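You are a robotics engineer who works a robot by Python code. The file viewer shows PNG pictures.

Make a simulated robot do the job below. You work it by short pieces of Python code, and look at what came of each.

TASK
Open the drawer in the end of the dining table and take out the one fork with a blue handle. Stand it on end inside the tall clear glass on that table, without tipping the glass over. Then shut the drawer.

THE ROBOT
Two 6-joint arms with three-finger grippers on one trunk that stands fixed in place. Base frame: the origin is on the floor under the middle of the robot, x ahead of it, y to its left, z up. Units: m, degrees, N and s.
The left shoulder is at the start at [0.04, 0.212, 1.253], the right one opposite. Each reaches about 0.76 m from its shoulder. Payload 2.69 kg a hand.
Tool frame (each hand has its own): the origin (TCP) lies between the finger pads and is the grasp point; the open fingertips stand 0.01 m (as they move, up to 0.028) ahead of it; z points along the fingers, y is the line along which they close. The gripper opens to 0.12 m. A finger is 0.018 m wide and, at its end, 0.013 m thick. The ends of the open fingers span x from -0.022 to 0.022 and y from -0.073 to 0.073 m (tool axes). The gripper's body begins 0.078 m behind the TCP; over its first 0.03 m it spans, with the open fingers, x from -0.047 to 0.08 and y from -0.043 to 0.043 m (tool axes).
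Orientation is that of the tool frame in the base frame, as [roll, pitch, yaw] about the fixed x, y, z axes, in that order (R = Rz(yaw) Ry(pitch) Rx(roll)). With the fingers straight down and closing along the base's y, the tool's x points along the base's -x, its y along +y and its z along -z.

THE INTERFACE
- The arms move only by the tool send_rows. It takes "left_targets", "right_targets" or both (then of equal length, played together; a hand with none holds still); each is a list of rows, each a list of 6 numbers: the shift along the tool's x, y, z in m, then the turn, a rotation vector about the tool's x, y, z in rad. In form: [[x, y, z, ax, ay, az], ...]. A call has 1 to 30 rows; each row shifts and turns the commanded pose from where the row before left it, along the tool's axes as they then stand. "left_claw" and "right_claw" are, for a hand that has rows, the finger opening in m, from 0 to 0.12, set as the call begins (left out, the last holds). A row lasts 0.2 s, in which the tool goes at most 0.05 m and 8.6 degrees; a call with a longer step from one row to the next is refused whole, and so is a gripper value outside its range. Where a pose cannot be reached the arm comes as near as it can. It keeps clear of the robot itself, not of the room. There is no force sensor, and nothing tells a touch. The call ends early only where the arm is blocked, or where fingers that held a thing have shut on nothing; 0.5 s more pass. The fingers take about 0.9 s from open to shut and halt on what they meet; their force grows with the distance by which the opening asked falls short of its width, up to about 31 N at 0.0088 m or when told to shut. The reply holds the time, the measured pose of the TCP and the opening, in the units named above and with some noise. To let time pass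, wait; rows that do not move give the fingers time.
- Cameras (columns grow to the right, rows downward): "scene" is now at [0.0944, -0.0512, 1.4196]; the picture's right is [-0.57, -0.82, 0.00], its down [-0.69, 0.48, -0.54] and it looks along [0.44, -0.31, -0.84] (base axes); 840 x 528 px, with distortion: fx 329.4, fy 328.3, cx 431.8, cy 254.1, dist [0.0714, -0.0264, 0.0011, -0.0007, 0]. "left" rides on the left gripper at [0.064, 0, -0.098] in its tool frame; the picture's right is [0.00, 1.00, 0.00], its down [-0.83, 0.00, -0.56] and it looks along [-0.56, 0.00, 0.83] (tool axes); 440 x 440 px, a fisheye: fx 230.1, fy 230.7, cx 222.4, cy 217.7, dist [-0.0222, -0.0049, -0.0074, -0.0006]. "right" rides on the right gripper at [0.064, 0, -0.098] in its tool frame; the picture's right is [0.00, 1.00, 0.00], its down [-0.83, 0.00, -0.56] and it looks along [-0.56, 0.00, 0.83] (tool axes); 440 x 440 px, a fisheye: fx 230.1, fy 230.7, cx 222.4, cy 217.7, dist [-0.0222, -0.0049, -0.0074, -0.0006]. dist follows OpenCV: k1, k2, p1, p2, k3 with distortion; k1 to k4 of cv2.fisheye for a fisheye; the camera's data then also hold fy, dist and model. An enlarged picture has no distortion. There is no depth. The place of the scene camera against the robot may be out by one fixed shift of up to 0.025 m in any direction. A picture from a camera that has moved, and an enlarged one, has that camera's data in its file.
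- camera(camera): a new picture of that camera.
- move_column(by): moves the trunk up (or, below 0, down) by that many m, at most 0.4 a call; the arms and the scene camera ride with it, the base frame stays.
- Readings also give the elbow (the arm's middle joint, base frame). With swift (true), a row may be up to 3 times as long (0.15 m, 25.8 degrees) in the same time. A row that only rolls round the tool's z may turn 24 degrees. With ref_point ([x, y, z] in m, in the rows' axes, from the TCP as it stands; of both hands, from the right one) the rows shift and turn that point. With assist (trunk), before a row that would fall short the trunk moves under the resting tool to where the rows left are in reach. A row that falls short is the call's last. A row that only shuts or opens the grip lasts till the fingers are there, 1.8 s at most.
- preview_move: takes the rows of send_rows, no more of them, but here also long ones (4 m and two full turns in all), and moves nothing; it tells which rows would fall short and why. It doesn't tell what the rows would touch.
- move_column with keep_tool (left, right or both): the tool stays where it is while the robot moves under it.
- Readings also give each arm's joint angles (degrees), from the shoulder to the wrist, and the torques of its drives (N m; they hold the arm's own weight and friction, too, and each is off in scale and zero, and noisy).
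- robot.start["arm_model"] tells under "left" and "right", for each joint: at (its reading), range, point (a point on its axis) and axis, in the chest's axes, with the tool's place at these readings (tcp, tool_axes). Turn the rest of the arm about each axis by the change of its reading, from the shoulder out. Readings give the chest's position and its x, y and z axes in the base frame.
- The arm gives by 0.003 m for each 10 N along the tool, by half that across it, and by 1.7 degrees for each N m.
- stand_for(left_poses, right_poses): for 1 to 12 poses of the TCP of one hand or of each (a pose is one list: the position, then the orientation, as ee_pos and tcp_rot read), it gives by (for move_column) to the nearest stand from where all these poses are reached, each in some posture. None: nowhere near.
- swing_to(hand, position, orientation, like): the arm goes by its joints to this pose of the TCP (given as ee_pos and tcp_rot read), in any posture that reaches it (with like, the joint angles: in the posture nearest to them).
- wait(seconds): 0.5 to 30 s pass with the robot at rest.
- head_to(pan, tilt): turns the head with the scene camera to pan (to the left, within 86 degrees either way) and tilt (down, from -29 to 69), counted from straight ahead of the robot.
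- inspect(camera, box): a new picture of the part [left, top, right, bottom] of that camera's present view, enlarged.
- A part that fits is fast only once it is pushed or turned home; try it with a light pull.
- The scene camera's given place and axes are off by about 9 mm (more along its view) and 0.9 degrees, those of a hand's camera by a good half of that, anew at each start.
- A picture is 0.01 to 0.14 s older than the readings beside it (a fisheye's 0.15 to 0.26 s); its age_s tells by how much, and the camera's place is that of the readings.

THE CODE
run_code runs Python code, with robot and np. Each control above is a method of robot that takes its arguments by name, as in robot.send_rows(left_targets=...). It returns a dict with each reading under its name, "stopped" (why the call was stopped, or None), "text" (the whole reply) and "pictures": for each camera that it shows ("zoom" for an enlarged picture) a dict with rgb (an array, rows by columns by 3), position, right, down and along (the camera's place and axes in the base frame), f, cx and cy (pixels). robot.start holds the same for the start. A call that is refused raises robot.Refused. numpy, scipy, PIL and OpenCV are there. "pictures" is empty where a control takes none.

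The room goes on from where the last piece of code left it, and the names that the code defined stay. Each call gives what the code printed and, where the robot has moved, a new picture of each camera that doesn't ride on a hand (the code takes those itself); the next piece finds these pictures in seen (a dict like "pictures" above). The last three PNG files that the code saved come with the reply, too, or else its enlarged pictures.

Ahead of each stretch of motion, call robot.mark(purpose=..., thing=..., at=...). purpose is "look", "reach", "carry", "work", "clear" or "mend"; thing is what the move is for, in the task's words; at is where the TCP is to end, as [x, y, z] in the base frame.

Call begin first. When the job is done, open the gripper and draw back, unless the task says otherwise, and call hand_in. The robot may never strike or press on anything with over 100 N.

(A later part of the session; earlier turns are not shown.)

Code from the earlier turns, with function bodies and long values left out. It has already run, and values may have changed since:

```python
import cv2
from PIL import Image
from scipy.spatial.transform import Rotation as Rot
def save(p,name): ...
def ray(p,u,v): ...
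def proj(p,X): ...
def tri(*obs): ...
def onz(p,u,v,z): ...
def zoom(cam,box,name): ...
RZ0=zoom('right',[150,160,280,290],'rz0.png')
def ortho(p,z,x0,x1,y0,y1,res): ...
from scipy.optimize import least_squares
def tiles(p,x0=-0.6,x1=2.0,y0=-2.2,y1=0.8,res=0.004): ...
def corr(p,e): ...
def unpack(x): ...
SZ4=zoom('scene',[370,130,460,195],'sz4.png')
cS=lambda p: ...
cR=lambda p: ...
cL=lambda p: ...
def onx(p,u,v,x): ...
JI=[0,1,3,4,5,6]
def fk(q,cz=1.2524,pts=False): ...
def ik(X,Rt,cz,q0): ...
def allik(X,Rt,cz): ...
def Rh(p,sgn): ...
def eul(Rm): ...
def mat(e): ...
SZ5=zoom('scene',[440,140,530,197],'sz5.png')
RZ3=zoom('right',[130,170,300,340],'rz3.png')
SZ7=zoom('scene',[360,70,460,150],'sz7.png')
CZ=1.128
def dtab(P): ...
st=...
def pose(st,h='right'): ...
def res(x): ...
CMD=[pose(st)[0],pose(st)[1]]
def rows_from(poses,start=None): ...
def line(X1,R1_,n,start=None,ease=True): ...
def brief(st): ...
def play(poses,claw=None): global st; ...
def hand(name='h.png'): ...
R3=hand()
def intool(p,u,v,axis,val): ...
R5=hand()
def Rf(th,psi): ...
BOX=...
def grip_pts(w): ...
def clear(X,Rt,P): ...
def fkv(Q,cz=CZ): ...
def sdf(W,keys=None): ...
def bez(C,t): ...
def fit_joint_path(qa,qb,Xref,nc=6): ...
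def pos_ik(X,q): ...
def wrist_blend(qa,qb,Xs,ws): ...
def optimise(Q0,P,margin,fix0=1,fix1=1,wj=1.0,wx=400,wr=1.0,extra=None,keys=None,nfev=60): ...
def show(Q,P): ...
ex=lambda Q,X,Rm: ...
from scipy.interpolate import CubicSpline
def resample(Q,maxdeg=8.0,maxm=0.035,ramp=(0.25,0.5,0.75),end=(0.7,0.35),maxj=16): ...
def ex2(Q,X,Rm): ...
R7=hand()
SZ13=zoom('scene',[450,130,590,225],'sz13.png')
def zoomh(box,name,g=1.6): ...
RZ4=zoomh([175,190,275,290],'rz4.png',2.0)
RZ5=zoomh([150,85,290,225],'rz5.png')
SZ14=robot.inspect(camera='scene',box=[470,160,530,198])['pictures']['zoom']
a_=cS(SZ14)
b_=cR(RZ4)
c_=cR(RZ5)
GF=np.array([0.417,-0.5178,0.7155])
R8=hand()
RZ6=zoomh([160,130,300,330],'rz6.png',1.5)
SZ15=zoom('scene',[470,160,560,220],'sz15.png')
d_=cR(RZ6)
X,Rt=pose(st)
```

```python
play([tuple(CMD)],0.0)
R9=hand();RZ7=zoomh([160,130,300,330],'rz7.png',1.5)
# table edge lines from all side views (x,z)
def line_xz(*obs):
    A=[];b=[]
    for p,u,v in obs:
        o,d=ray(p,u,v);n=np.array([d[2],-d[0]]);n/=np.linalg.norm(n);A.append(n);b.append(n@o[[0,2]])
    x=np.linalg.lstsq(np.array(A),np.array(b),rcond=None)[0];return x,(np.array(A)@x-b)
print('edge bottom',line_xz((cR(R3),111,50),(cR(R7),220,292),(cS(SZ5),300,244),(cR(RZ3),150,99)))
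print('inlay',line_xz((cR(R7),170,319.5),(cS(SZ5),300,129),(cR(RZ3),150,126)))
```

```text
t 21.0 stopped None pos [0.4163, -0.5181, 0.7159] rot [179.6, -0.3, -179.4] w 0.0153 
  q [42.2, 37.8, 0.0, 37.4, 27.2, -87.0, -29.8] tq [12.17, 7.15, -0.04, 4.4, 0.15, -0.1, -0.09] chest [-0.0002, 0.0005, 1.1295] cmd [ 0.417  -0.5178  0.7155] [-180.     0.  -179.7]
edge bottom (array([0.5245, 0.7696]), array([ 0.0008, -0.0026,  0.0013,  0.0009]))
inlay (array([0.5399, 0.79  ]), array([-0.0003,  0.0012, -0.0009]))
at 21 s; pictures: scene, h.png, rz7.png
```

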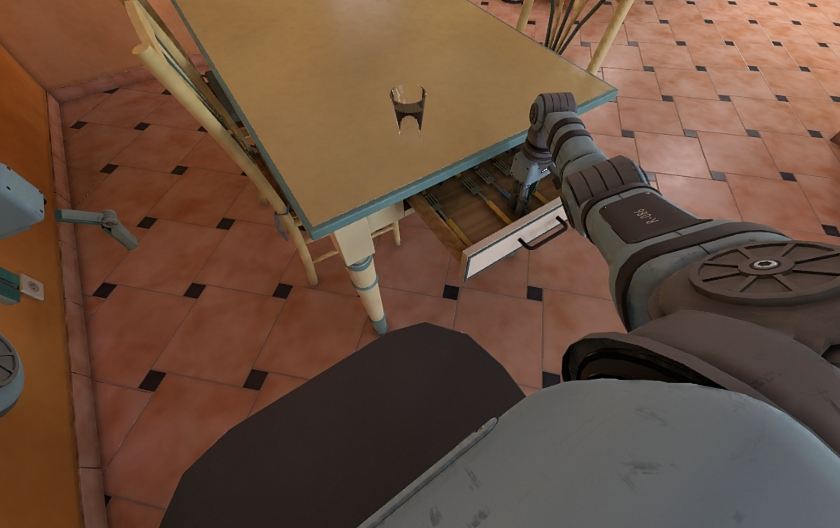

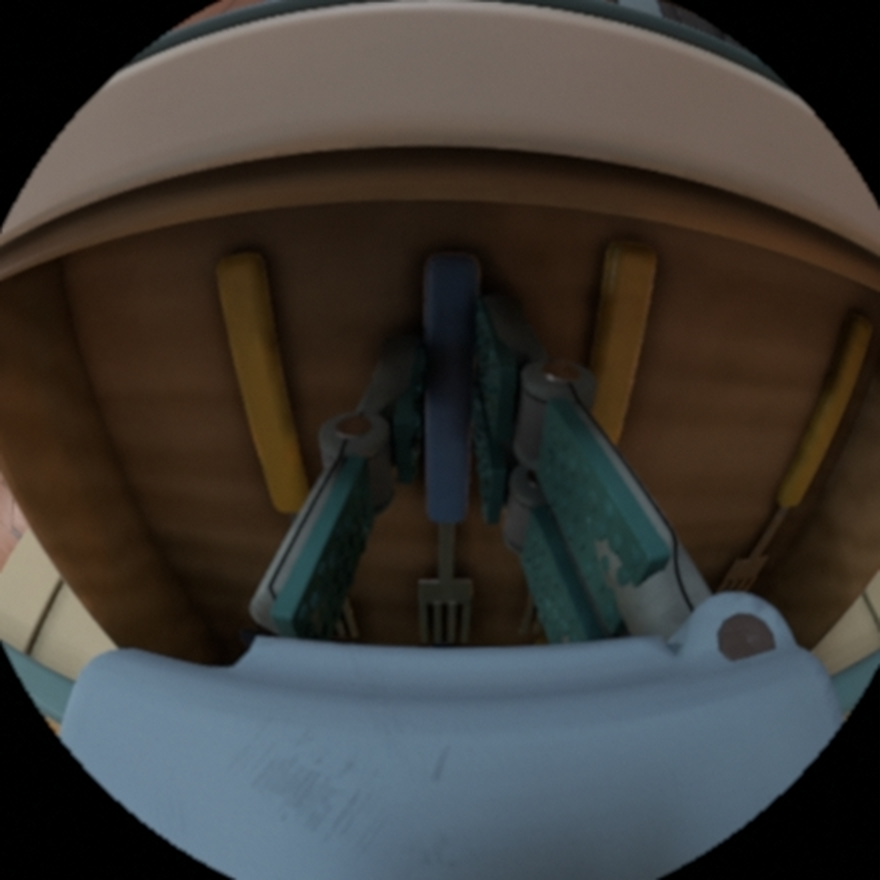

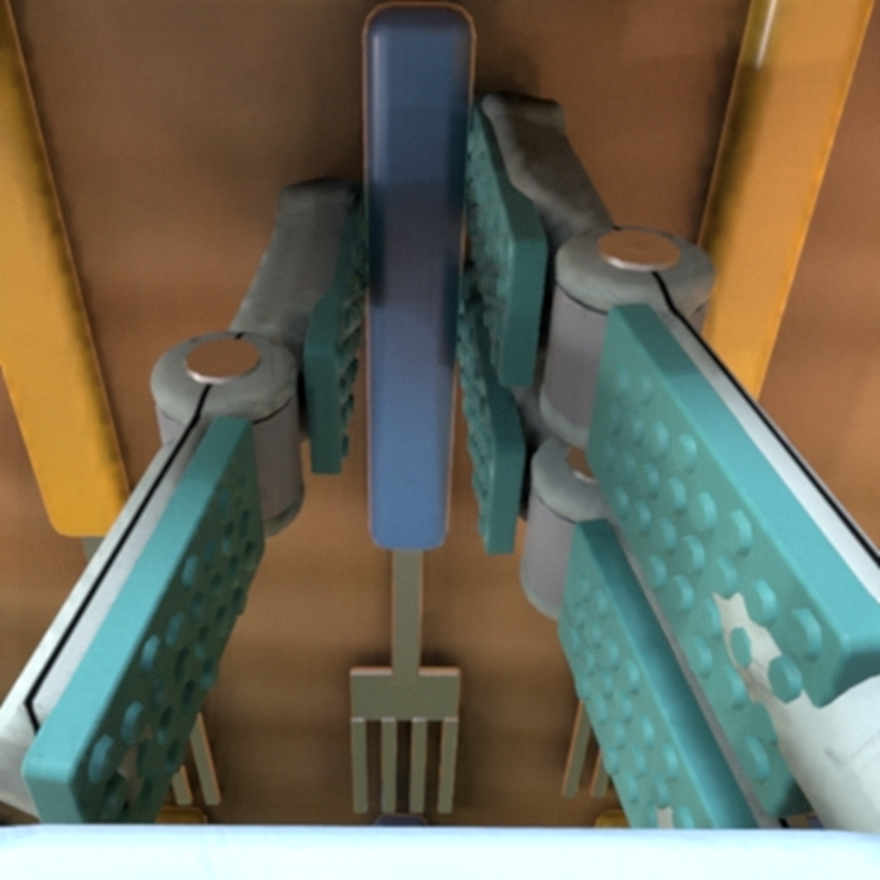

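```python
from scipy.interpolate import PchipInterpolator
BOX['top']=([0.520,-0.915,0.768],[2,-0.07,0.798]);BOX['front']=([0.333,-0.685,0.672],[0.362,-0.295,0.769])
FORK=np.array([[x,y,0.02] for x in np.linspace(0.038,-0.154,14) for y in (-0.012,0.012)])
GL=np.array([0.641,-0.360]);PSI=145;RG=Rf(90,PSI)
ABOVE=np.r_[GL,1.088]-0.02*RG[:,2]
K=np.array([[*GF,0,0.3],[0.414,-0.518,0.745,0.5,5],[0.410,-0.516,0.761,4,24],[0.406,-0.511,0.777,10,45],[0.405,-0.502,0.812,17,63],[0.412,-0.488,0.885,29,81],[0.448,-0.46,0.99,48,102],[0.53,-0.41,1.075,70,124],[*ABOVE,90,PSI]])
def cart_path(K,mk,maxdeg=7.8,maxm=0.035,ramp=(0.25,0.5,0.75),end=(0.75,0.5,0.25)):
    cs=CubicSpline(np.arange(len(K)),K,bc_type='natural');u=np.linspace(0,len(K)-1,500);KK=cs(u)
    Rm=np.array([mk(*k[3:]) for k in KK])
    dr=np.degrees(np.linalg.norm(Rot.from_matrix(np.transpose(Rm[:-1],(0,2,1))@Rm[1:]).as_rotvec(),axis=1))
    c=np.r_[0,np.cumsum(((dr/maxdeg)**6+(np.linalg.norm(np.diff(KK[:,:3],axis=0),axis=1)/maxm)**6)**(1/6))]
    m=max(int(np.ceil(c[-1]-sum(ramp)-sum(end))),0);v=np.array(list(ramp)+[1]*m+list(end))
    return [(k[:3],mk(*k[3:])) for k in cs(np.interp(np.cumsum(v)/v.sum()*c[-1],c,u))]
def check(pl,w,extra=None,q=None):
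    q=st['right_joint angles'] if q is None else q
    for X,Rt in pl:
        q,e=ik(X,Rt,CZ,q);print(X.round(3),q[JI].round(),round(e,2),clear(X,Rt,grip_pts(w)),clear(X,Rt,extra) if extra is not None else '')
    print(len(pl),'elbow',fk(q,CZ,True)[2][3]);return q
CARRY=cart_path(K,Rf);qG=check(CARRY,0.015,FORK)
print(robot.preview_move(right_targets=rows_from(CARRY))['text'])
```

```text
[ 0.416 -0.518  0.724] [ 41.  38.  40.  28. -89. -29.] 0.0 ('front', 0.032) ('front', 0.016)
[ 0.415 -0.518  0.74 ] [ 40.  40.  45.  29. -93. -30.] 0.0 ('front', 0.029) ('front', 0.014)
[ 0.413 -0.518  0.75 ] [ 41.  40.  47.  29. -96. -35.] 0.0 ('front', 0.026) ('front', 0.011)
[ 0.411 -0.517  0.756] [ 41.  40.  48.  27. -98. -42.] 0.0 ('front', 0.021) ('front', 0.009)
[ 0.41  -0.516  0.761] [ 42.  39.  49.  25. -99. -49.] 0.0 ('front', 0.018) ('front', 0.007)
[ 0.408 -0.515  0.766] [  42.   39.   50.   23. -101.  -56.] 0.0 ('front', 0.015) ('front', 0.006)
[ 0.407 -0.513  0.771] [  41.   38.   53.   20. -104.  -63.] 0.0 ('front', 0.012) ('front', 0.006)
[ 0.406 -0.51   0.779] [  41.   37.   57.   18. -106.  -69.] 0.0 ('front', 0.011) ('front', 0.007)
[ 0.405 -0.507  0.79 ] [  40.   36.   62.   15. -109.  -75.] 0.0 ('front', 0.01) ('front', 0.013)
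[ 0.405 -0.503  0.806] [  39.   36.   67.   12. -113.  -81.] 0.0 ('front', 0.019) ('front', 0.03)
[ 0.405 -0.499  0.827] [  39.   35.   72.    8. -115.  -88.] 0.86 ('front', 0.038) ('front', 0.049)
[ 0.407 -0.494  0.852] [  40.   33.   75.    1. -115.  -95.] 2.32 ('front', 0.056) ('wl', 0.049)
[ 0.411 -0.489  0.879] [  41.   30.   78.   -7. -115. -103.] 3.45 ('front', 0.081) ('wl', 0.053)
[ 0.416 -0.483  0.907] [  41.   26.   83.  -18. -115. -111.] 4.04 ('front', 0.108) ('front', 0.064)
[ 0.424 -0.477  0.934] [  41.   23.   89.  -27. -115. -120.] 3.95 ('top', 0.126) ('front', 0.074)
[ 0.434 -0.47   0.961] [  42.   19.   95.  -35. -115. -129.] 3.22 ('top', 0.143) ('front', 0.088)
[ 0.446 -0.461  0.986] [  44.   17.   99.  -39. -115. -137.] 2.03 ('glass', 0.157) ('top', 0.101)
[ 0.461 -0.452  1.011] [  46.   15.  102.  -41. -115. -144.] 0.53 ('glass', 0.15) ('top', 0.105)
[ 0.478 -0.441  1.033] [  48.   12.  103.  -43. -111. -150.] 0.0 ('glass', 0.144) ('top', 0.109)
[ 0.498 -0.43   1.052] [  48.    9.  104.  -45. -105. -153.] 0.0 ('glass', 0.141) ('top', 0.114)
[ 0.519 -0.417  1.068] [  48.    7.  104.  -46.  -98. -155.] 0.0 ('glass', 0.142) ('glass', 0.097)
[ 0.541 -0.403  1.08 ] [  48.    5.  103.  -45.  -90. -156.] 0.0 ('glass', 0.144) ('glass', 0.073)
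[ 0.564 -0.388  1.086] [  46.    3.  102.  -44.  -81. -156.] 0.0 ('glass', 0.147) ('glass', 0.046)
[ 0.588 -0.373  1.089] [  45.    2.   99.  -43.  -72. -155.] 0.0 ('glass', 0.141) ('glass', 0.023)
[ 0.606 -0.361  1.089] [  44.    2.   97.  -42.  -64. -153.] 0.0 ('glass', 0.134) ('glass', 0.022)
[ 0.619 -0.353  1.088] [  43.    2.   95.  -42.  -59. -152.] 0.0 ('glass', 0.128) ('glass', 0.022)
[ 0.625 -0.349  1.088] [  43.    2.   94.  -42.  -56. -151.] 0.0 ('glass', 0.124) ('glass', 0.022)
27 elbow [ 0.2601 -0.2217  0.933 ]
right hand would fall short: row 11, 12, 13, 14, 15, 16 (row 11: joint 5 at its end (1 is at the shoulder); short by 0.012 m and 4.0 degrees; another posture of the arm reaches the last pose; with assist the robot looks for a place from which the rows are in reach)
at 21 s; pictures: scene
```

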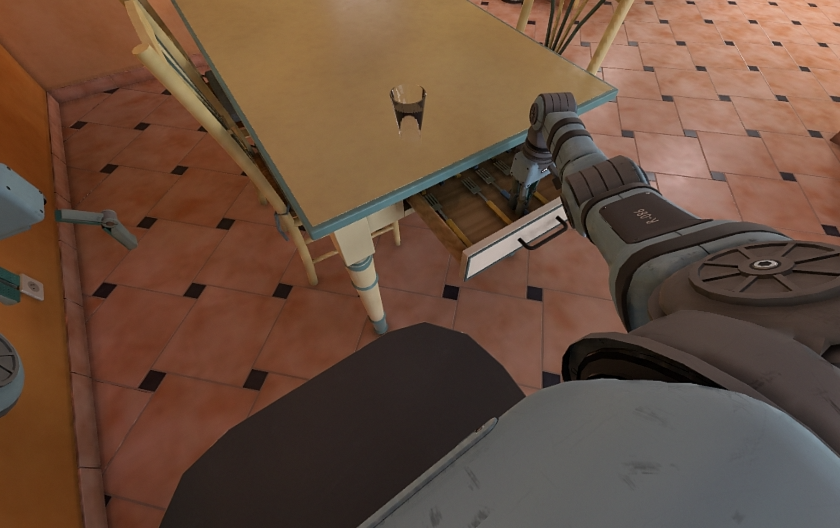

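```python
ABOVE=np.r_[GL,1.092]-0.02*RG[:,2]
K=np.array([[*GF,0,0.3],[0.418,-0.518,0.744,0,6],[0.419,-0.517,0.759,1,28],[0.420,-0.515,0.775,4,54],[0.423,-0.51,0.812,11,80],[0.432,-0.50,0.885,27,103],[0.468,-0.475,0.99,51,121],[0.54,-0.42,1.075,73,134],[*ABOVE,90,PSI]])
CARRY=cart_path(K,Rf);qG=check(CARRY,0.015,FORK)
print(robot.preview_move(right_targets=rows_from(CARRY))['text'])
```

```text
[ 0.417 -0.518  0.724] [ 42.  38.  40.  28. -89. -29.] 0.0 ('front', 0.033) ('front', 0.017)
[ 0.418 -0.518  0.739] [ 41.  39.  44.  28. -92. -31.] 0.0 ('front', 0.032) ('front', 0.017)
[ 0.418 -0.518  0.748] [ 41.  40.  46.  29. -94. -36.] 0.0 ('front', 0.03) ('front', 0.017)
[ 0.419 -0.518  0.754] [ 42.  40.  46.  28. -95. -43.] 0.0 ('front', 0.028) ('front', 0.017)
[ 0.419 -0.517  0.758] [ 42.  40.  47.  28. -96. -51.] 0.0 ('front', 0.028) ('front', 0.017)
[ 0.419 -0.517  0.761] [ 42.  39.  47.  27. -97. -58.] 0.0 ('front', 0.027) ('front', 0.018)
[ 0.419 -0.516  0.765] [ 43.  39.  48.  26. -98. -66.] 0.0 ('front', 0.027) ('front', 0.02)
[ 0.42  -0.516  0.77 ] [ 43.  39.  50.  25. -99. -73.] 0.0 ('front', 0.027) ('front', 0.023)
[ 0.42  -0.515  0.776] [  42.   39.   52.   24. -101.  -79.] 0.0 ('front', 0.028) ('top', 0.023)
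[ 0.421 -0.514  0.784] [  42.   39.   55.   23. -103.  -86.] 0.0 ('front', 0.029) ('top', 0.027)
[ 0.422 -0.512  0.795] [  41.   38.   59.   21. -105.  -92.] 0.0 ('front', 0.032) ('front', 0.036)
[ 0.423 -0.511  0.807] [  40.   38.   64.   19. -108.  -98.] 0.0 ('front', 0.038) ('front', 0.047)
[ 0.424 -0.509  0.823] [  39.   38.   70.   17. -110. -103.] 0.0 ('front', 0.048) ('wl', 0.048)
[ 0.425 -0.506  0.841] [  38.   37.   76.   14. -113. -108.] 0.0 ('front', 0.058) ('front', 0.049)
[ 0.428 -0.503  0.862] [  38.   37.   83.   11. -115. -114.] 0.02 ('front', 0.073) ('front', 0.04)
[ 0.432 -0.5    0.884] [  36.   37.   89.    7. -115. -119.] 0.57 ('top', 0.087) ('front', 0.041)
[ 0.437 -0.496  0.909] [  36.   36.   95.    3. -115. -124.] 0.83 ('top', 0.099) ('front', 0.049)
[ 0.445 -0.491  0.934] [  36.   34.  100.   -3. -115. -130.] 0.75 ('top', 0.115) ('front', 0.062)
[ 0.454 -0.485  0.96 ] [  38.   32.  105.   -9. -115. -136.] 0.3 ('top', 0.135) ('front', 0.079)
[ 0.466 -0.476  0.986] [  39.   29.  108.  -14. -113. -142.] 0.0 ('glass', 0.146) ('front', 0.1)
[ 0.48  -0.466  1.011] [  40.   26.  110.  -19. -110. -147.] 0.0 ('glass', 0.139) ('top', 0.101)
[ 0.497 -0.454  1.035] [  42.   22.  111.  -23. -104. -152.] 0.0 ('glass', 0.136) ('top', 0.104)
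[ 0.516 -0.439  1.057] [  43.   18.  110.  -27.  -98. -155.] 0.0 ('glass', 0.136) ('glass', 0.103)
[ 0.538 -0.422  1.074] [  44.   14.  109.  -31.  -91. -157.] 0.0 ('glass', 0.14) ('glass', 0.079)
[ 0.562 -0.402  1.085] [  44.   10.  106.  -34.  -82. -157.] 0.0 ('glass', 0.146) ('glass', 0.049)
[ 0.587 -0.381  1.09 ] [  44.    6.  102.  -36.  -72. -156.] 0.0 ('glass', 0.142) ('glass', 0.026)
[ 0.606 -0.365  1.092] [  43.    4.   98.  -39.  -64. -155.] 0.0 ('glass', 0.136) ('glass', 0.025)
[ 0.618 -0.354  1.092] [  44.    3.   95.  -41.  -59. -153.] 0.0 ('glass', 0.131) ('glass', 0.026)
[ 0.625 -0.349  1.092] [  44.    2.   94.  -42.  -56. -152.] 0.0 ('glass', 0.128) ('glass', 0.026)
29 elbow [ 0.2618 -0.2218  0.935 ]
right hand would fall short: row 16, 17 (row 16: joint 5 at its end (1 is at the shoulder); short by 0.021 m and 6.0 degrees; another posture of the arm reaches the last pose; with assist the robot looks for a place from which the rows are in reach)
at 21 s; pictures: scene
```

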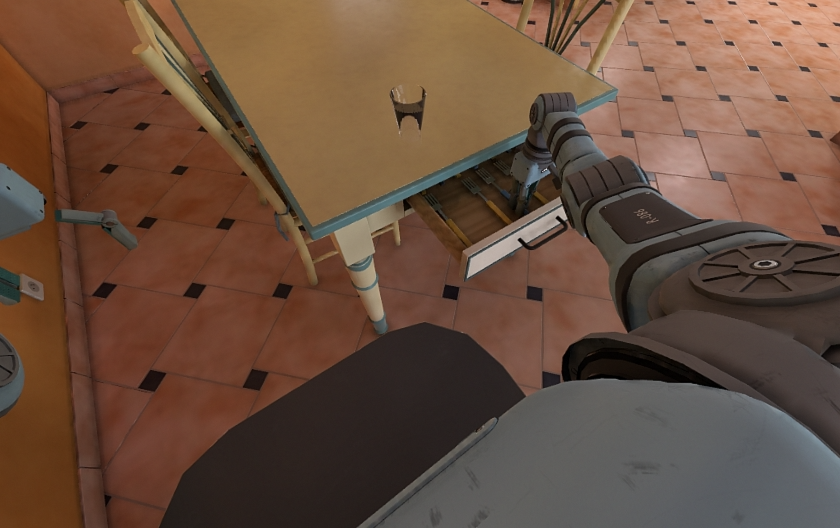

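```python
K=np.array([[*GF,0,0.3],[0.418,-0.518,0.744,0,6],[0.419,-0.517,0.759,1,28],[0.420,-0.515,0.775,4,55],[0.428,-0.511,0.812,11,83],[0.452,-0.505,0.878,27,108],[0.495,-0.48,0.975,51,126],[0.555,-0.425,1.065,73,137],[*ABOVE,90,PSI]])
CARRY=cart_path(K,Rf,maxdeg=8.0);qG=check(CARRY,0.015,FORK)
pv=robot.preview_move(right_targets=rows_from(CARRY))['text'];print(pv)
ok=min(clear(X,R_,FORK)[1] for X,R_ in CARRY)>0.014 and len(CARRY)<=30
if pv.startswith('every row') and ok:
    robot.mark(purpose='carry',thing='fork with a blue handle',at=[float(ABOVE[0]),float(ABOVE[1]),0.96])
    play(CARRY)
    R10=hand();RZ8=zoomh([160,130,300,330],'rz8.png',1.0);SZ16=zoom('scene',[310,0,530,150],'sz16.png')
```

```text
[ 0.417 -0.518  0.724] [ 42.  38.  40.  28. -89. -29.] 0.0 ('front', 0.033) ('front', 0.017)
[ 0.418 -0.518  0.739] [ 41.  39.  44.  28. -92. -31.] 0.0 ('front', 0.032) ('front', 0.017)
[ 0.418 -0.518  0.748] [ 41.  40.  46.  29. -94. -36.] 0.0 ('front', 0.03) ('front', 0.017)
[ 0.419 -0.518  0.754] [ 42.  40.  46.  28. -95. -44.] 0.0 ('front', 0.028) ('front', 0.017)
[ 0.419 -0.517  0.758] [ 42.  40.  47.  28. -96. -51.] 0.0 ('front', 0.028) ('front', 0.017)
[ 0.419 -0.517  0.761] [ 42.  39.  47.  27. -97. -59.] 0.0 ('front', 0.027) ('front', 0.018)
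[ 0.419 -0.516  0.765] [ 42.  39.  48.  26. -98. -66.] 0.0 ('front', 0.026) ('front', 0.02)
[ 0.419 -0.516  0.77 ] [ 42.  39.  50.  25. -99. -73.] 0.0 ('front', 0.027) ('front', 0.023)
[ 0.42  -0.515  0.776] [  42.   39.   52.   24. -101.  -80.] 0.0 ('front', 0.028) ('top', 0.024)
[ 0.421 -0.514  0.784] [  42.   39.   55.   23. -103.  -87.] 0.0 ('front', 0.03) ('top', 0.029)
[ 0.423 -0.513  0.794] [  42.   38.   58.   21. -105.  -93.] 0.0 ('front', 0.034) ('front', 0.038)
[ 0.426 -0.512  0.805] [  41.   38.   62.   19. -106. -100.] 0.0 ('front', 0.041) ('wl', 0.048)
[ 0.43  -0.511  0.818] [  41.   37.   67.   17. -108. -106.] 0.0 ('front', 0.052) ('wl', 0.049)
[ 0.435 -0.51   0.834] [  40.   37.   71.   14. -110. -112.] 0.0 ('front', 0.061) ('wl', 0.052)
[ 0.441 -0.508  0.851] [  40.   36.   77.   11. -111. -117.] 0.0 ('top', 0.063) ('front', 0.045)
[ 0.449 -0.506  0.87 ] [  39.   35.   82.    7. -111. -123.] 0.0 ('top', 0.065) ('front', 0.043)
[ 0.457 -0.503  0.892] [  39.   34.   88.    4. -111. -128.] 0.0 ('top', 0.074) ('front', 0.048)
[ 0.467 -0.498  0.914] [  38.   33.   93.   -0. -110. -133.] 0.0 ('top', 0.088) ('front', 0.059)
[ 0.478 -0.492  0.939] [  38.   32.   98.   -4. -109. -137.] 0.0 ('top', 0.108) ('front', 0.075)
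[ 0.49  -0.484  0.964] [  39.   30.  101.   -9. -106. -141.] 0.0 ('glass', 0.127) ('top', 0.079)
[ 0.503 -0.474  0.99 ] [  39.   28.  104.  -13. -103. -146.] 0.0 ('glass', 0.118) ('top', 0.076)
[ 0.517 -0.462  1.015] [  41.   25.  106.  -17.  -99. -149.] 0.0 ('glass', 0.114) ('top', 0.081)
[ 0.533 -0.447  1.039] [  42.   21.  107.  -21.  -94. -153.] 0.0 ('glass', 0.118) ('glass', 0.088)
[ 0.55  -0.43   1.061] [  43.   17.  106.  -25.  -88. -155.] 0.0 ('glass', 0.126) ('glass', 0.067)
[ 0.57  -0.409  1.076] [  43.   12.  104.  -29.  -80. -156.] 0.0 ('glass', 0.137) ('glass', 0.04)
[ 0.592 -0.386  1.085] [  43.    8.  101.  -34.  -71. -156.] 0.0 ('glass', 0.136) ('glass', 0.019)
[ 0.608 -0.367  1.089] [  43.    5.   98.  -38.  -64. -155.] 0.0 ('glass', 0.133) ('glass', 0.022)
[ 0.619 -0.355  1.091] [  43.    3.   95.  -40.  -59. -153.] 0.0 ('glass', 0.13) ('glass', 0.025)
[ 0.625 -0.349  1.092] [  44.    2.   94.  -42.  -56. -152.] 0.0 ('glass', 0.128) ('glass', 0.026)
29 elbow [ 0.2618 -0.2218  0.935 ]
every row is in reach
code17:24: UserWarning: Gimbal lock detected. Setting third angle to zero since it is not possible to uniquely determine all angles.
  brief(st);return st
t 27.3 stopped None pos [0.6244, -0.3463, 1.092] rot [179.0, -89.8, -34.0] w 0.0153 
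  q [43.5, 1.6, 0.0, 94.3, -41.7, -56.9, -152.5] tq [14.76, 1.3, -0.13, 5.45, -0.46, 1.29, -0.15] chest [-0.0002, 0.0006, 1.1295] cmd [ 0.6246 -0.3485  1.092 ] [145. -90.   0.]
at 27 s; pictures: scene, h.png, rz8.png, sz16.png
```

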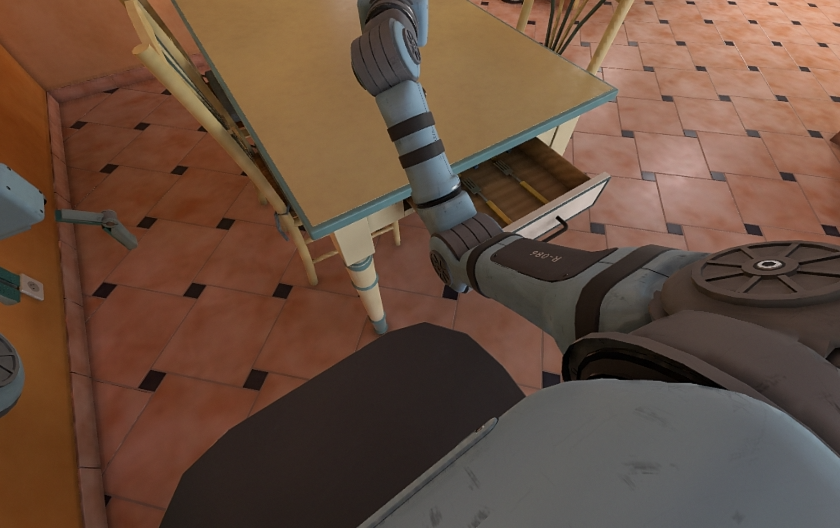

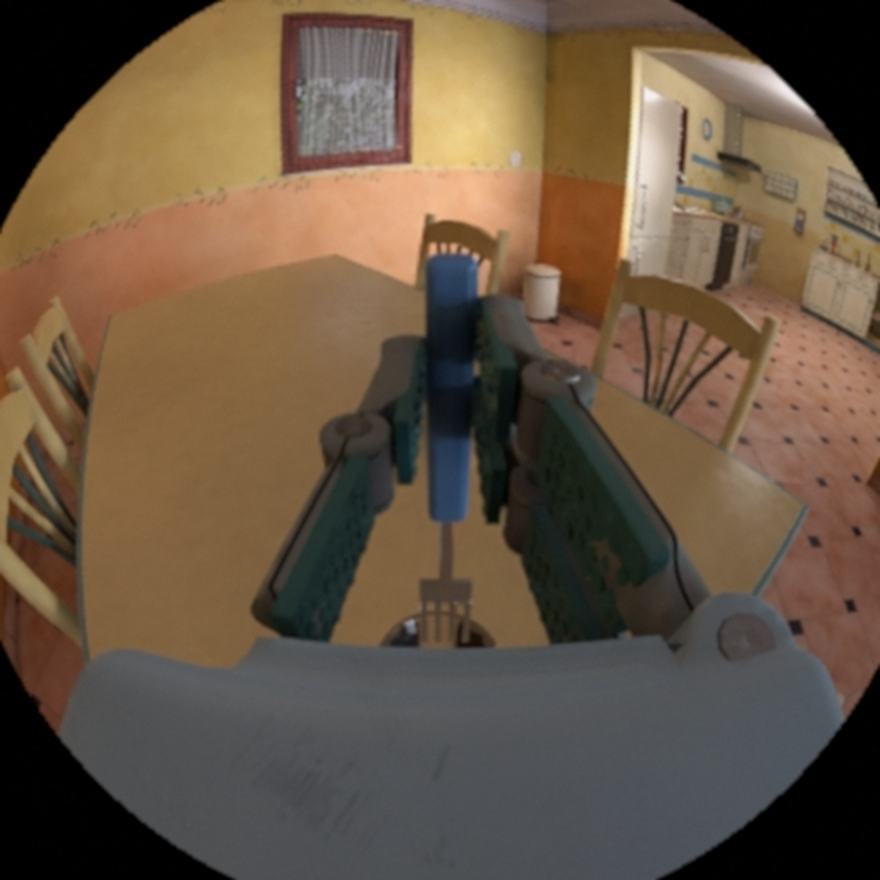

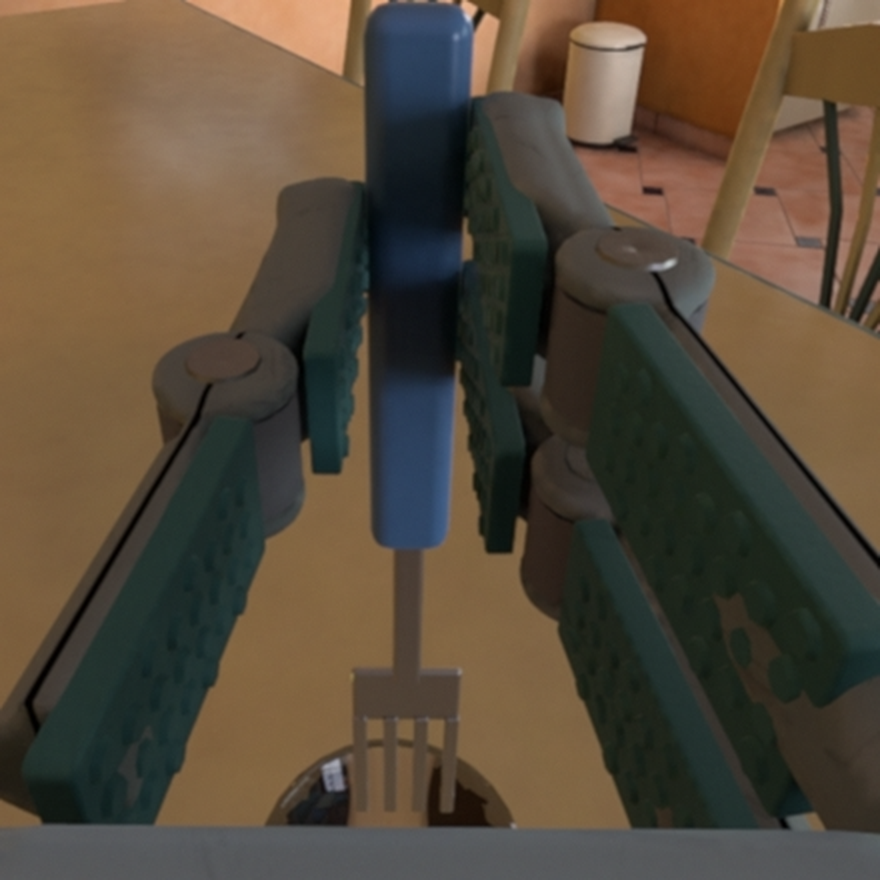

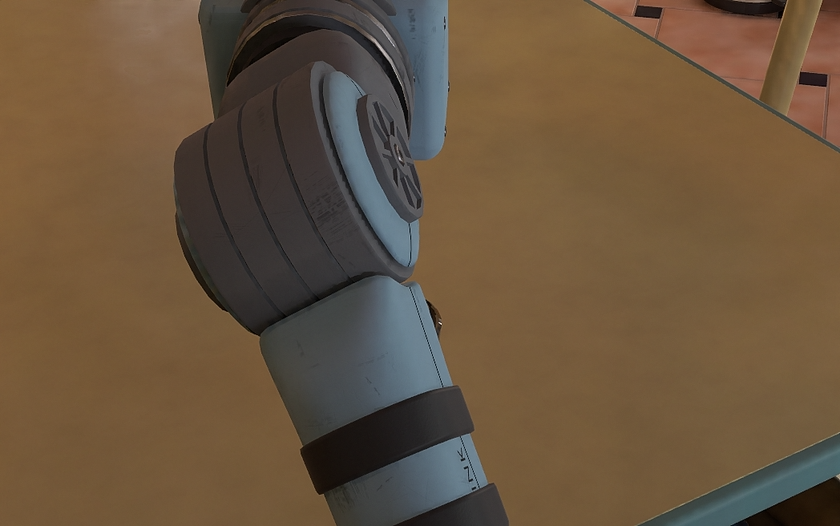

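```python
import warnings;warnings.filterwarnings('ignore')
rimobs=[(cR(RZ8),[(u/2,v/2) for u,v in [(266,826),(292,781),(340,748),(390,739),(440,749),(487,780),(515,826)]]),
        (cS(SZ4),[(262,135),(515,130),(388,50),(385,216)]),(cS(SZ7),[(286,158),(529,152),(405,222)]),
        (cR(RZ0),[(251,336),(362,336),(306,297),(306,375)]),(cR(RZ3),[(245,337),(342,337),(294,309)])]
def fr(v): return np.array([np.linalg.norm((lambda o,d:o+d*(v[2]-o[2])/d[2])(*ray(p,u,w))[:2]-v[:2])-v[3] for p,L in rimobs for u,w in L])*1000
so=least_squares(fr,[0.64,-0.36,0.911,0.035]);print(so.x,so.fun.round(1))
X,Rt=pose(st);print('glass in tool',Rt.T@(so.x[:3]-X))
for z in (0.017,0.02,0.023): print('tips in tool',intool(cR(RZ8),356/2,811/2,2,z),intool(cR(RZ8),454/2,811/2,2,z))
# side views of the glass
print('side',onx(cR(R5),167/2,359/2,0.63),onx(cR(R5),177/2,427/2,0.62))
print('table far corners',onz(cR(R10),335/2,254/2,0.797),onz(cR(R10),111/2,316/2,0.797),onz(cR(R10),804/2,507/2,0.797))
Image.fromarray(R3['rgb'][220:305,40:125]).resize((850,850),Image.BICUBIC).save('g.png')
g=SZ7['rgb'][250:526,280:560].astype(float);g=(g-np.median(g,axis=(0,1)))*10+128;Image.fromarray(np.clip(cv2.GaussianBlur(g,(0,0),1),0,255).astype(np.uint8)).resize((840,828)).save('g2.png')
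```

```text
[ 0.6457 -0.3595  0.9099  0.0359] [ 2.2  2.3  1.3 -0.1 -1.4 -2.  -2.5 -2.6  2.5 -1.2  1.1 -2.3  2.5 -0.3
  1.2 -0.4 -0.3  0.5 -0.4  1.  -1.1]
glass in tool [-0.182  -0.0014  0.0257]
tips in tool [-0.1434 -0.0118  0.017 ] [-0.1434  0.0115  0.017 ]
tips in tool [-0.1487 -0.012   0.02  ] [-0.1487  0.0118  0.02  ]
tips in tool [-0.154  -0.0123  0.023 ] [-0.154   0.0121  0.023 ]
side [ 0.63   -0.4012  0.91  ] [ 0.62   -0.334   0.9166]
table far corners [ 2.1715 -0.9269  0.797 ] [ 2.1668 -0.0665  0.797 ] [ 0.5345 -0.8959  0.797 ]
at 27 s; pictures: g.png, g2.png
```

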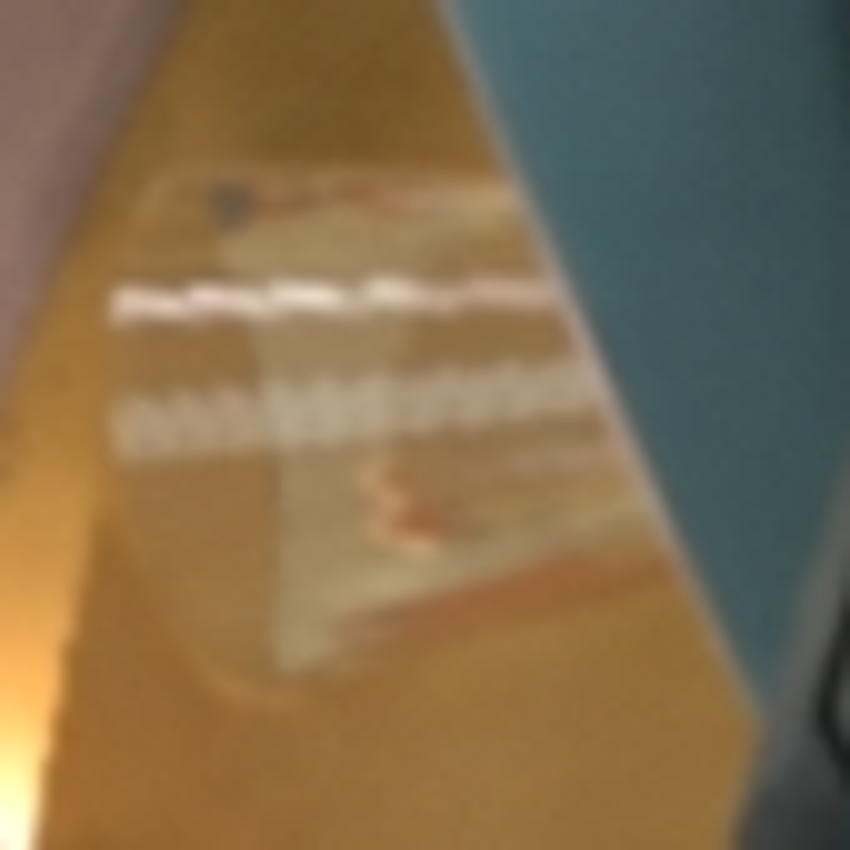

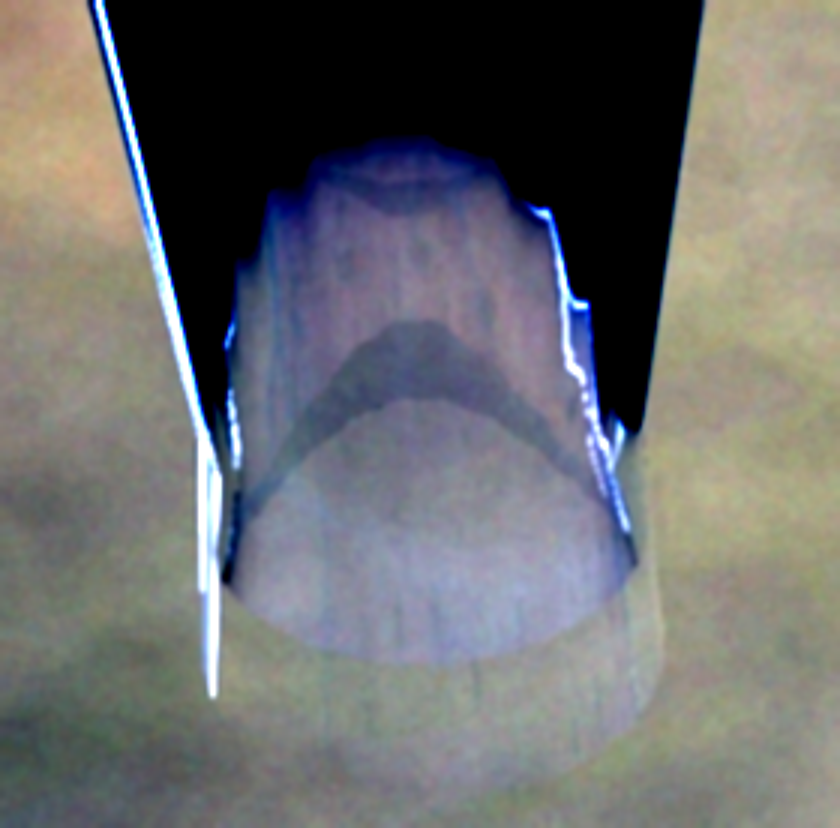

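```python
p=cS(SZ7);GC=so.x[:2]
def onaxis(p,u,v,off,C):
    o,d=ray(p,u,v);h=np.linalg.norm(C-o[:2])-off;return o+d*h/np.linalg.norm(d[:2])
print(p['f'])
for C_ in (GC,np.array([0.641,-0.36])):
  print('rim near',onaxis(p,405,222,0.036,C_),'inner floor near',onaxis(p,423,472,0.0225,C_),'outer bottom near',onaxis(p,427,520,0.0255,C_),'kink',onaxis(p,348,393,0,C_),'bottom side',onaxis(p,351,481,0,C_))
print(np.linalg.norm(onaxis(p,347,440,0,GC)-onaxis(p,499,440,0,GC)),np.linalg.norm(onaxis(p,354,440,0,GC)-onaxis(p,492,440,0,GC)))
q=st['right_joint angles']
for z in (1.05,1.0,0.97): q,e=ik(np.r_[ABOVE[:2],z],RG,CZ,q);print(q.round(),e,fk(q,CZ,True)[2][[3,5]])
```

```text
2219.8
rim near [ 0.6142 -0.3421  0.9102] inner floor near [ 0.6253 -0.3499  0.8132] outer bottom near [ 0.6225 -0.3488  0.7963] kink [ 0.6559 -0.3408  0.8281] bottom side [ 0.6566 -0.3394  0.7935]
rim near [ 0.6108 -0.3402  0.9126] inner floor near [ 0.622  -0.3479  0.8162] outer bottom near [ 0.6191 -0.3469  0.7994] kink [ 0.6525 -0.339   0.8309] bottom side [ 0.6532 -0.3377  0.7965]
0.05075391050375787 0.04608577012663003
[  39.    2.    0.   92.  -45.  -51. -146.] 4.2474124846067763e-14 [[ 0.2441 -0.2215  0.9163]
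 [ 0.4441 -0.2221  1.0499]]
[  34.    2.    0.   88.  -52.  -45. -137.] 1.0960211208120258e-13 [[ 0.2254 -0.221   0.8998]
 [ 0.4441 -0.2221  0.9999]]
[  31.    2.    0.   84.  -57.  -42. -130.] 3.3732411428982535e-14 [[ 0.2163 -0.2206  0.8926]
 [ 0.4441 -0.2221  0.9699]]
at 27 s; pictures: none, as the robot has not moved
```

```python
RG2=Rf(83,PSI);h=RG[:,2]
TIP=np.array([0.644,-0.3600,0.819])+0.004*h
PUT=TIP-RG2@np.array([-0.148,0,0.02]);print(PUT)
pl=line(PUT,RG2,9)
print([ (RG.T@((X+R_@np.array([-0.148,0,0.02]))-np.r_[0.644,-0.36,0.815])).round(3).tolist() for X,R_ in pl])
pv=robot.preview_move(right_targets=rows_from(pl))['text'];print(pv)
if pv.startswith('every'):
    robot.mark(purpose='carry',thing='fork with a blue handle',at=PUT.tolist())
    play(pl)
    R11=hand();RZ9=zoomh([150,200,300,330],'rz9.png',1.0);SZ17=zoom('scene',[350,40,480,150],'sz17.png')
```

```text
[ 0.6458 -0.3613  0.9683]
[[0.121, 0.002, -0.002], [0.109, 0.001, -0.001], [0.093, 0.001, -0.001], [0.075, 0.001, 0.0], [0.057, 0.001, 0.001], [0.039, 0.0, 0.002], [0.024, 0.0, 0.003], [0.012, 0.0, 0.004], [0.004, 0.0, 0.004]]
every row is in reach
t 29.4 stopped None pos [0.6426, -0.3599, 0.9738] rot [-178.4, -84.0, -36.3] w 0.0153 
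  q [37.2, 3.7, 0.0, 79.5, -46.8, -46.6, -136.3] tq [8.99, 0.7, -0.05, 2.05, 0.47, -0.85, -0.2] chest [-0.0021, 0.0009, 1.1287] cmd [ 0.6458 -0.3613  0.9683] [180. -83. -35.]
at 29 s; pictures: scene, h.png, rz9.png, sz17.png
```

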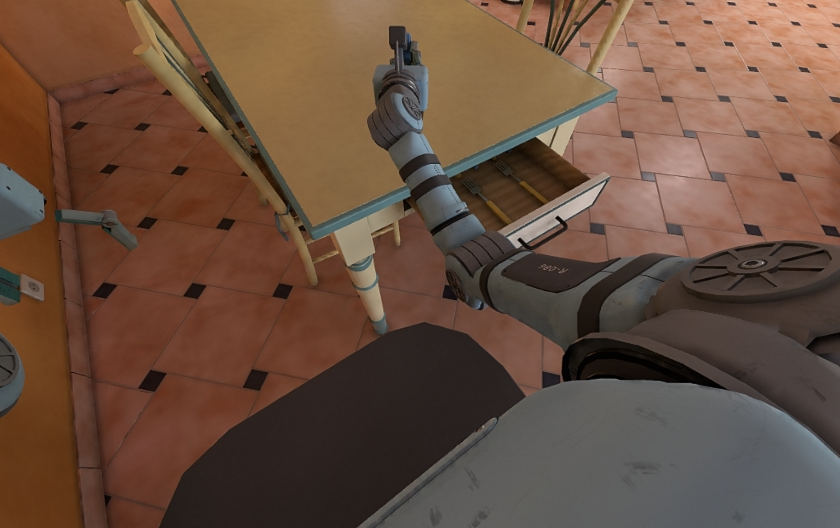

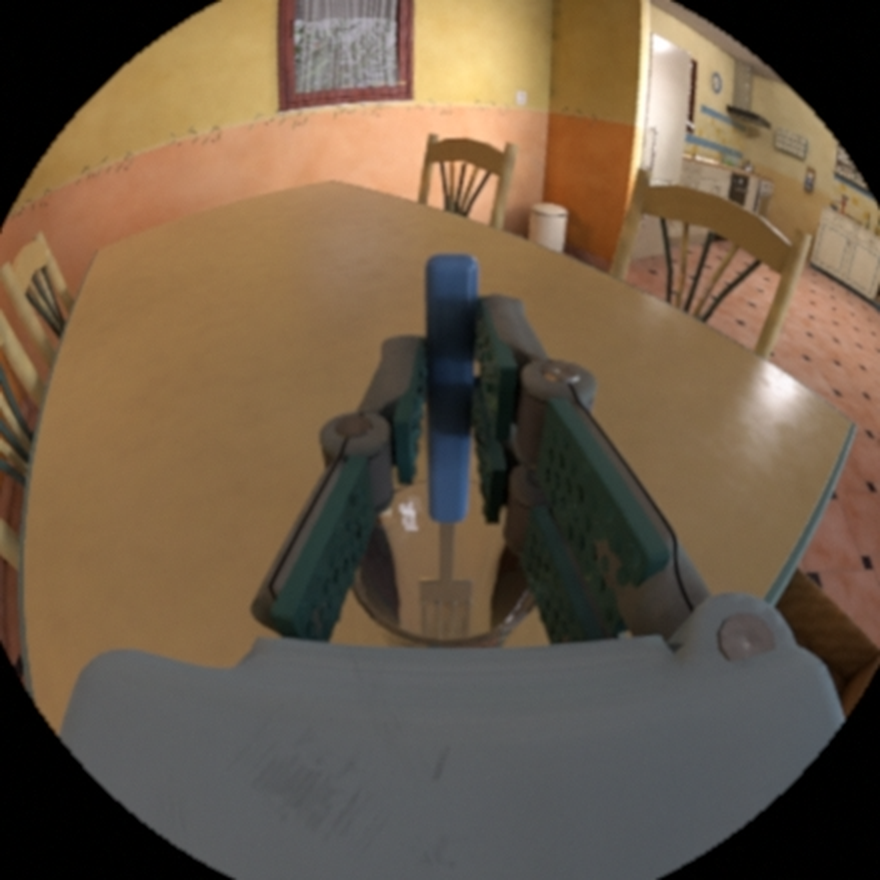

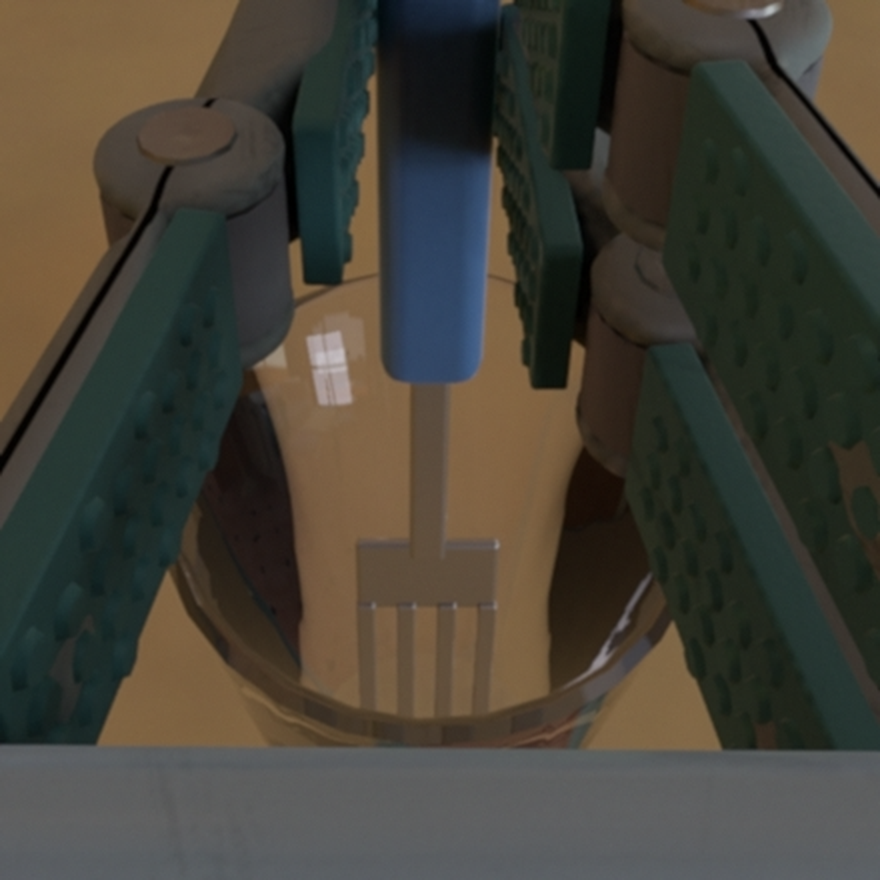

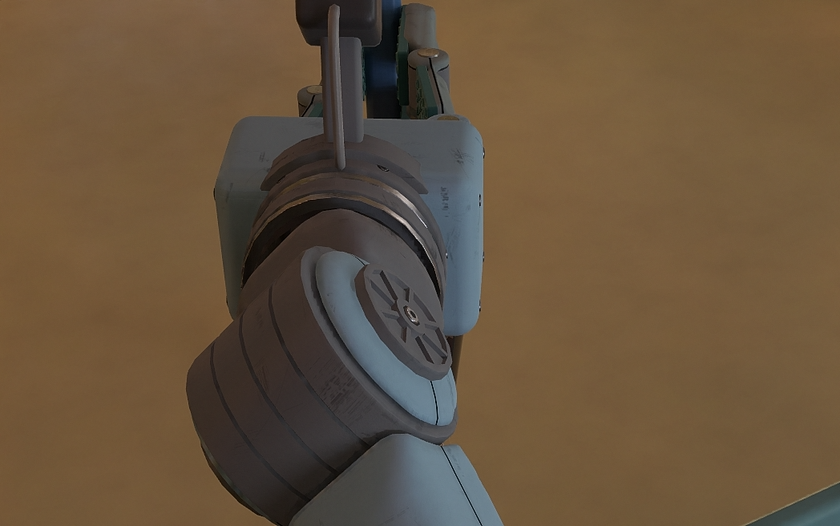

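```python
robot.mark(purpose='clear',thing='fork with a blue handle',at=(PUT-0.09*RG[:,2]).tolist())
play([tuple(CMD)],0.06)
R12=hand();RZ10=zoomh([140,120,310,330],'rz10.png',1.0)
```

```text
t 30.2 stopped None pos [0.6434, -0.3599, 0.9679] rot [-179.1, -82.9, -35.8] w 0.0595 
  q [37.2, 3.7, 0.0, 79.5, -46.0, -47.4, -136.9] tq [15.24, 0.99, -0.02, 6.16, -0.6, 0.88, -0.15] chest [0.0011, -0.0005, 1.1301] cmd [ 0.6458 -0.3613  0.9683] [180. -83. -35.]
at 30 s; pictures: scene, h.png, rz10.png
```

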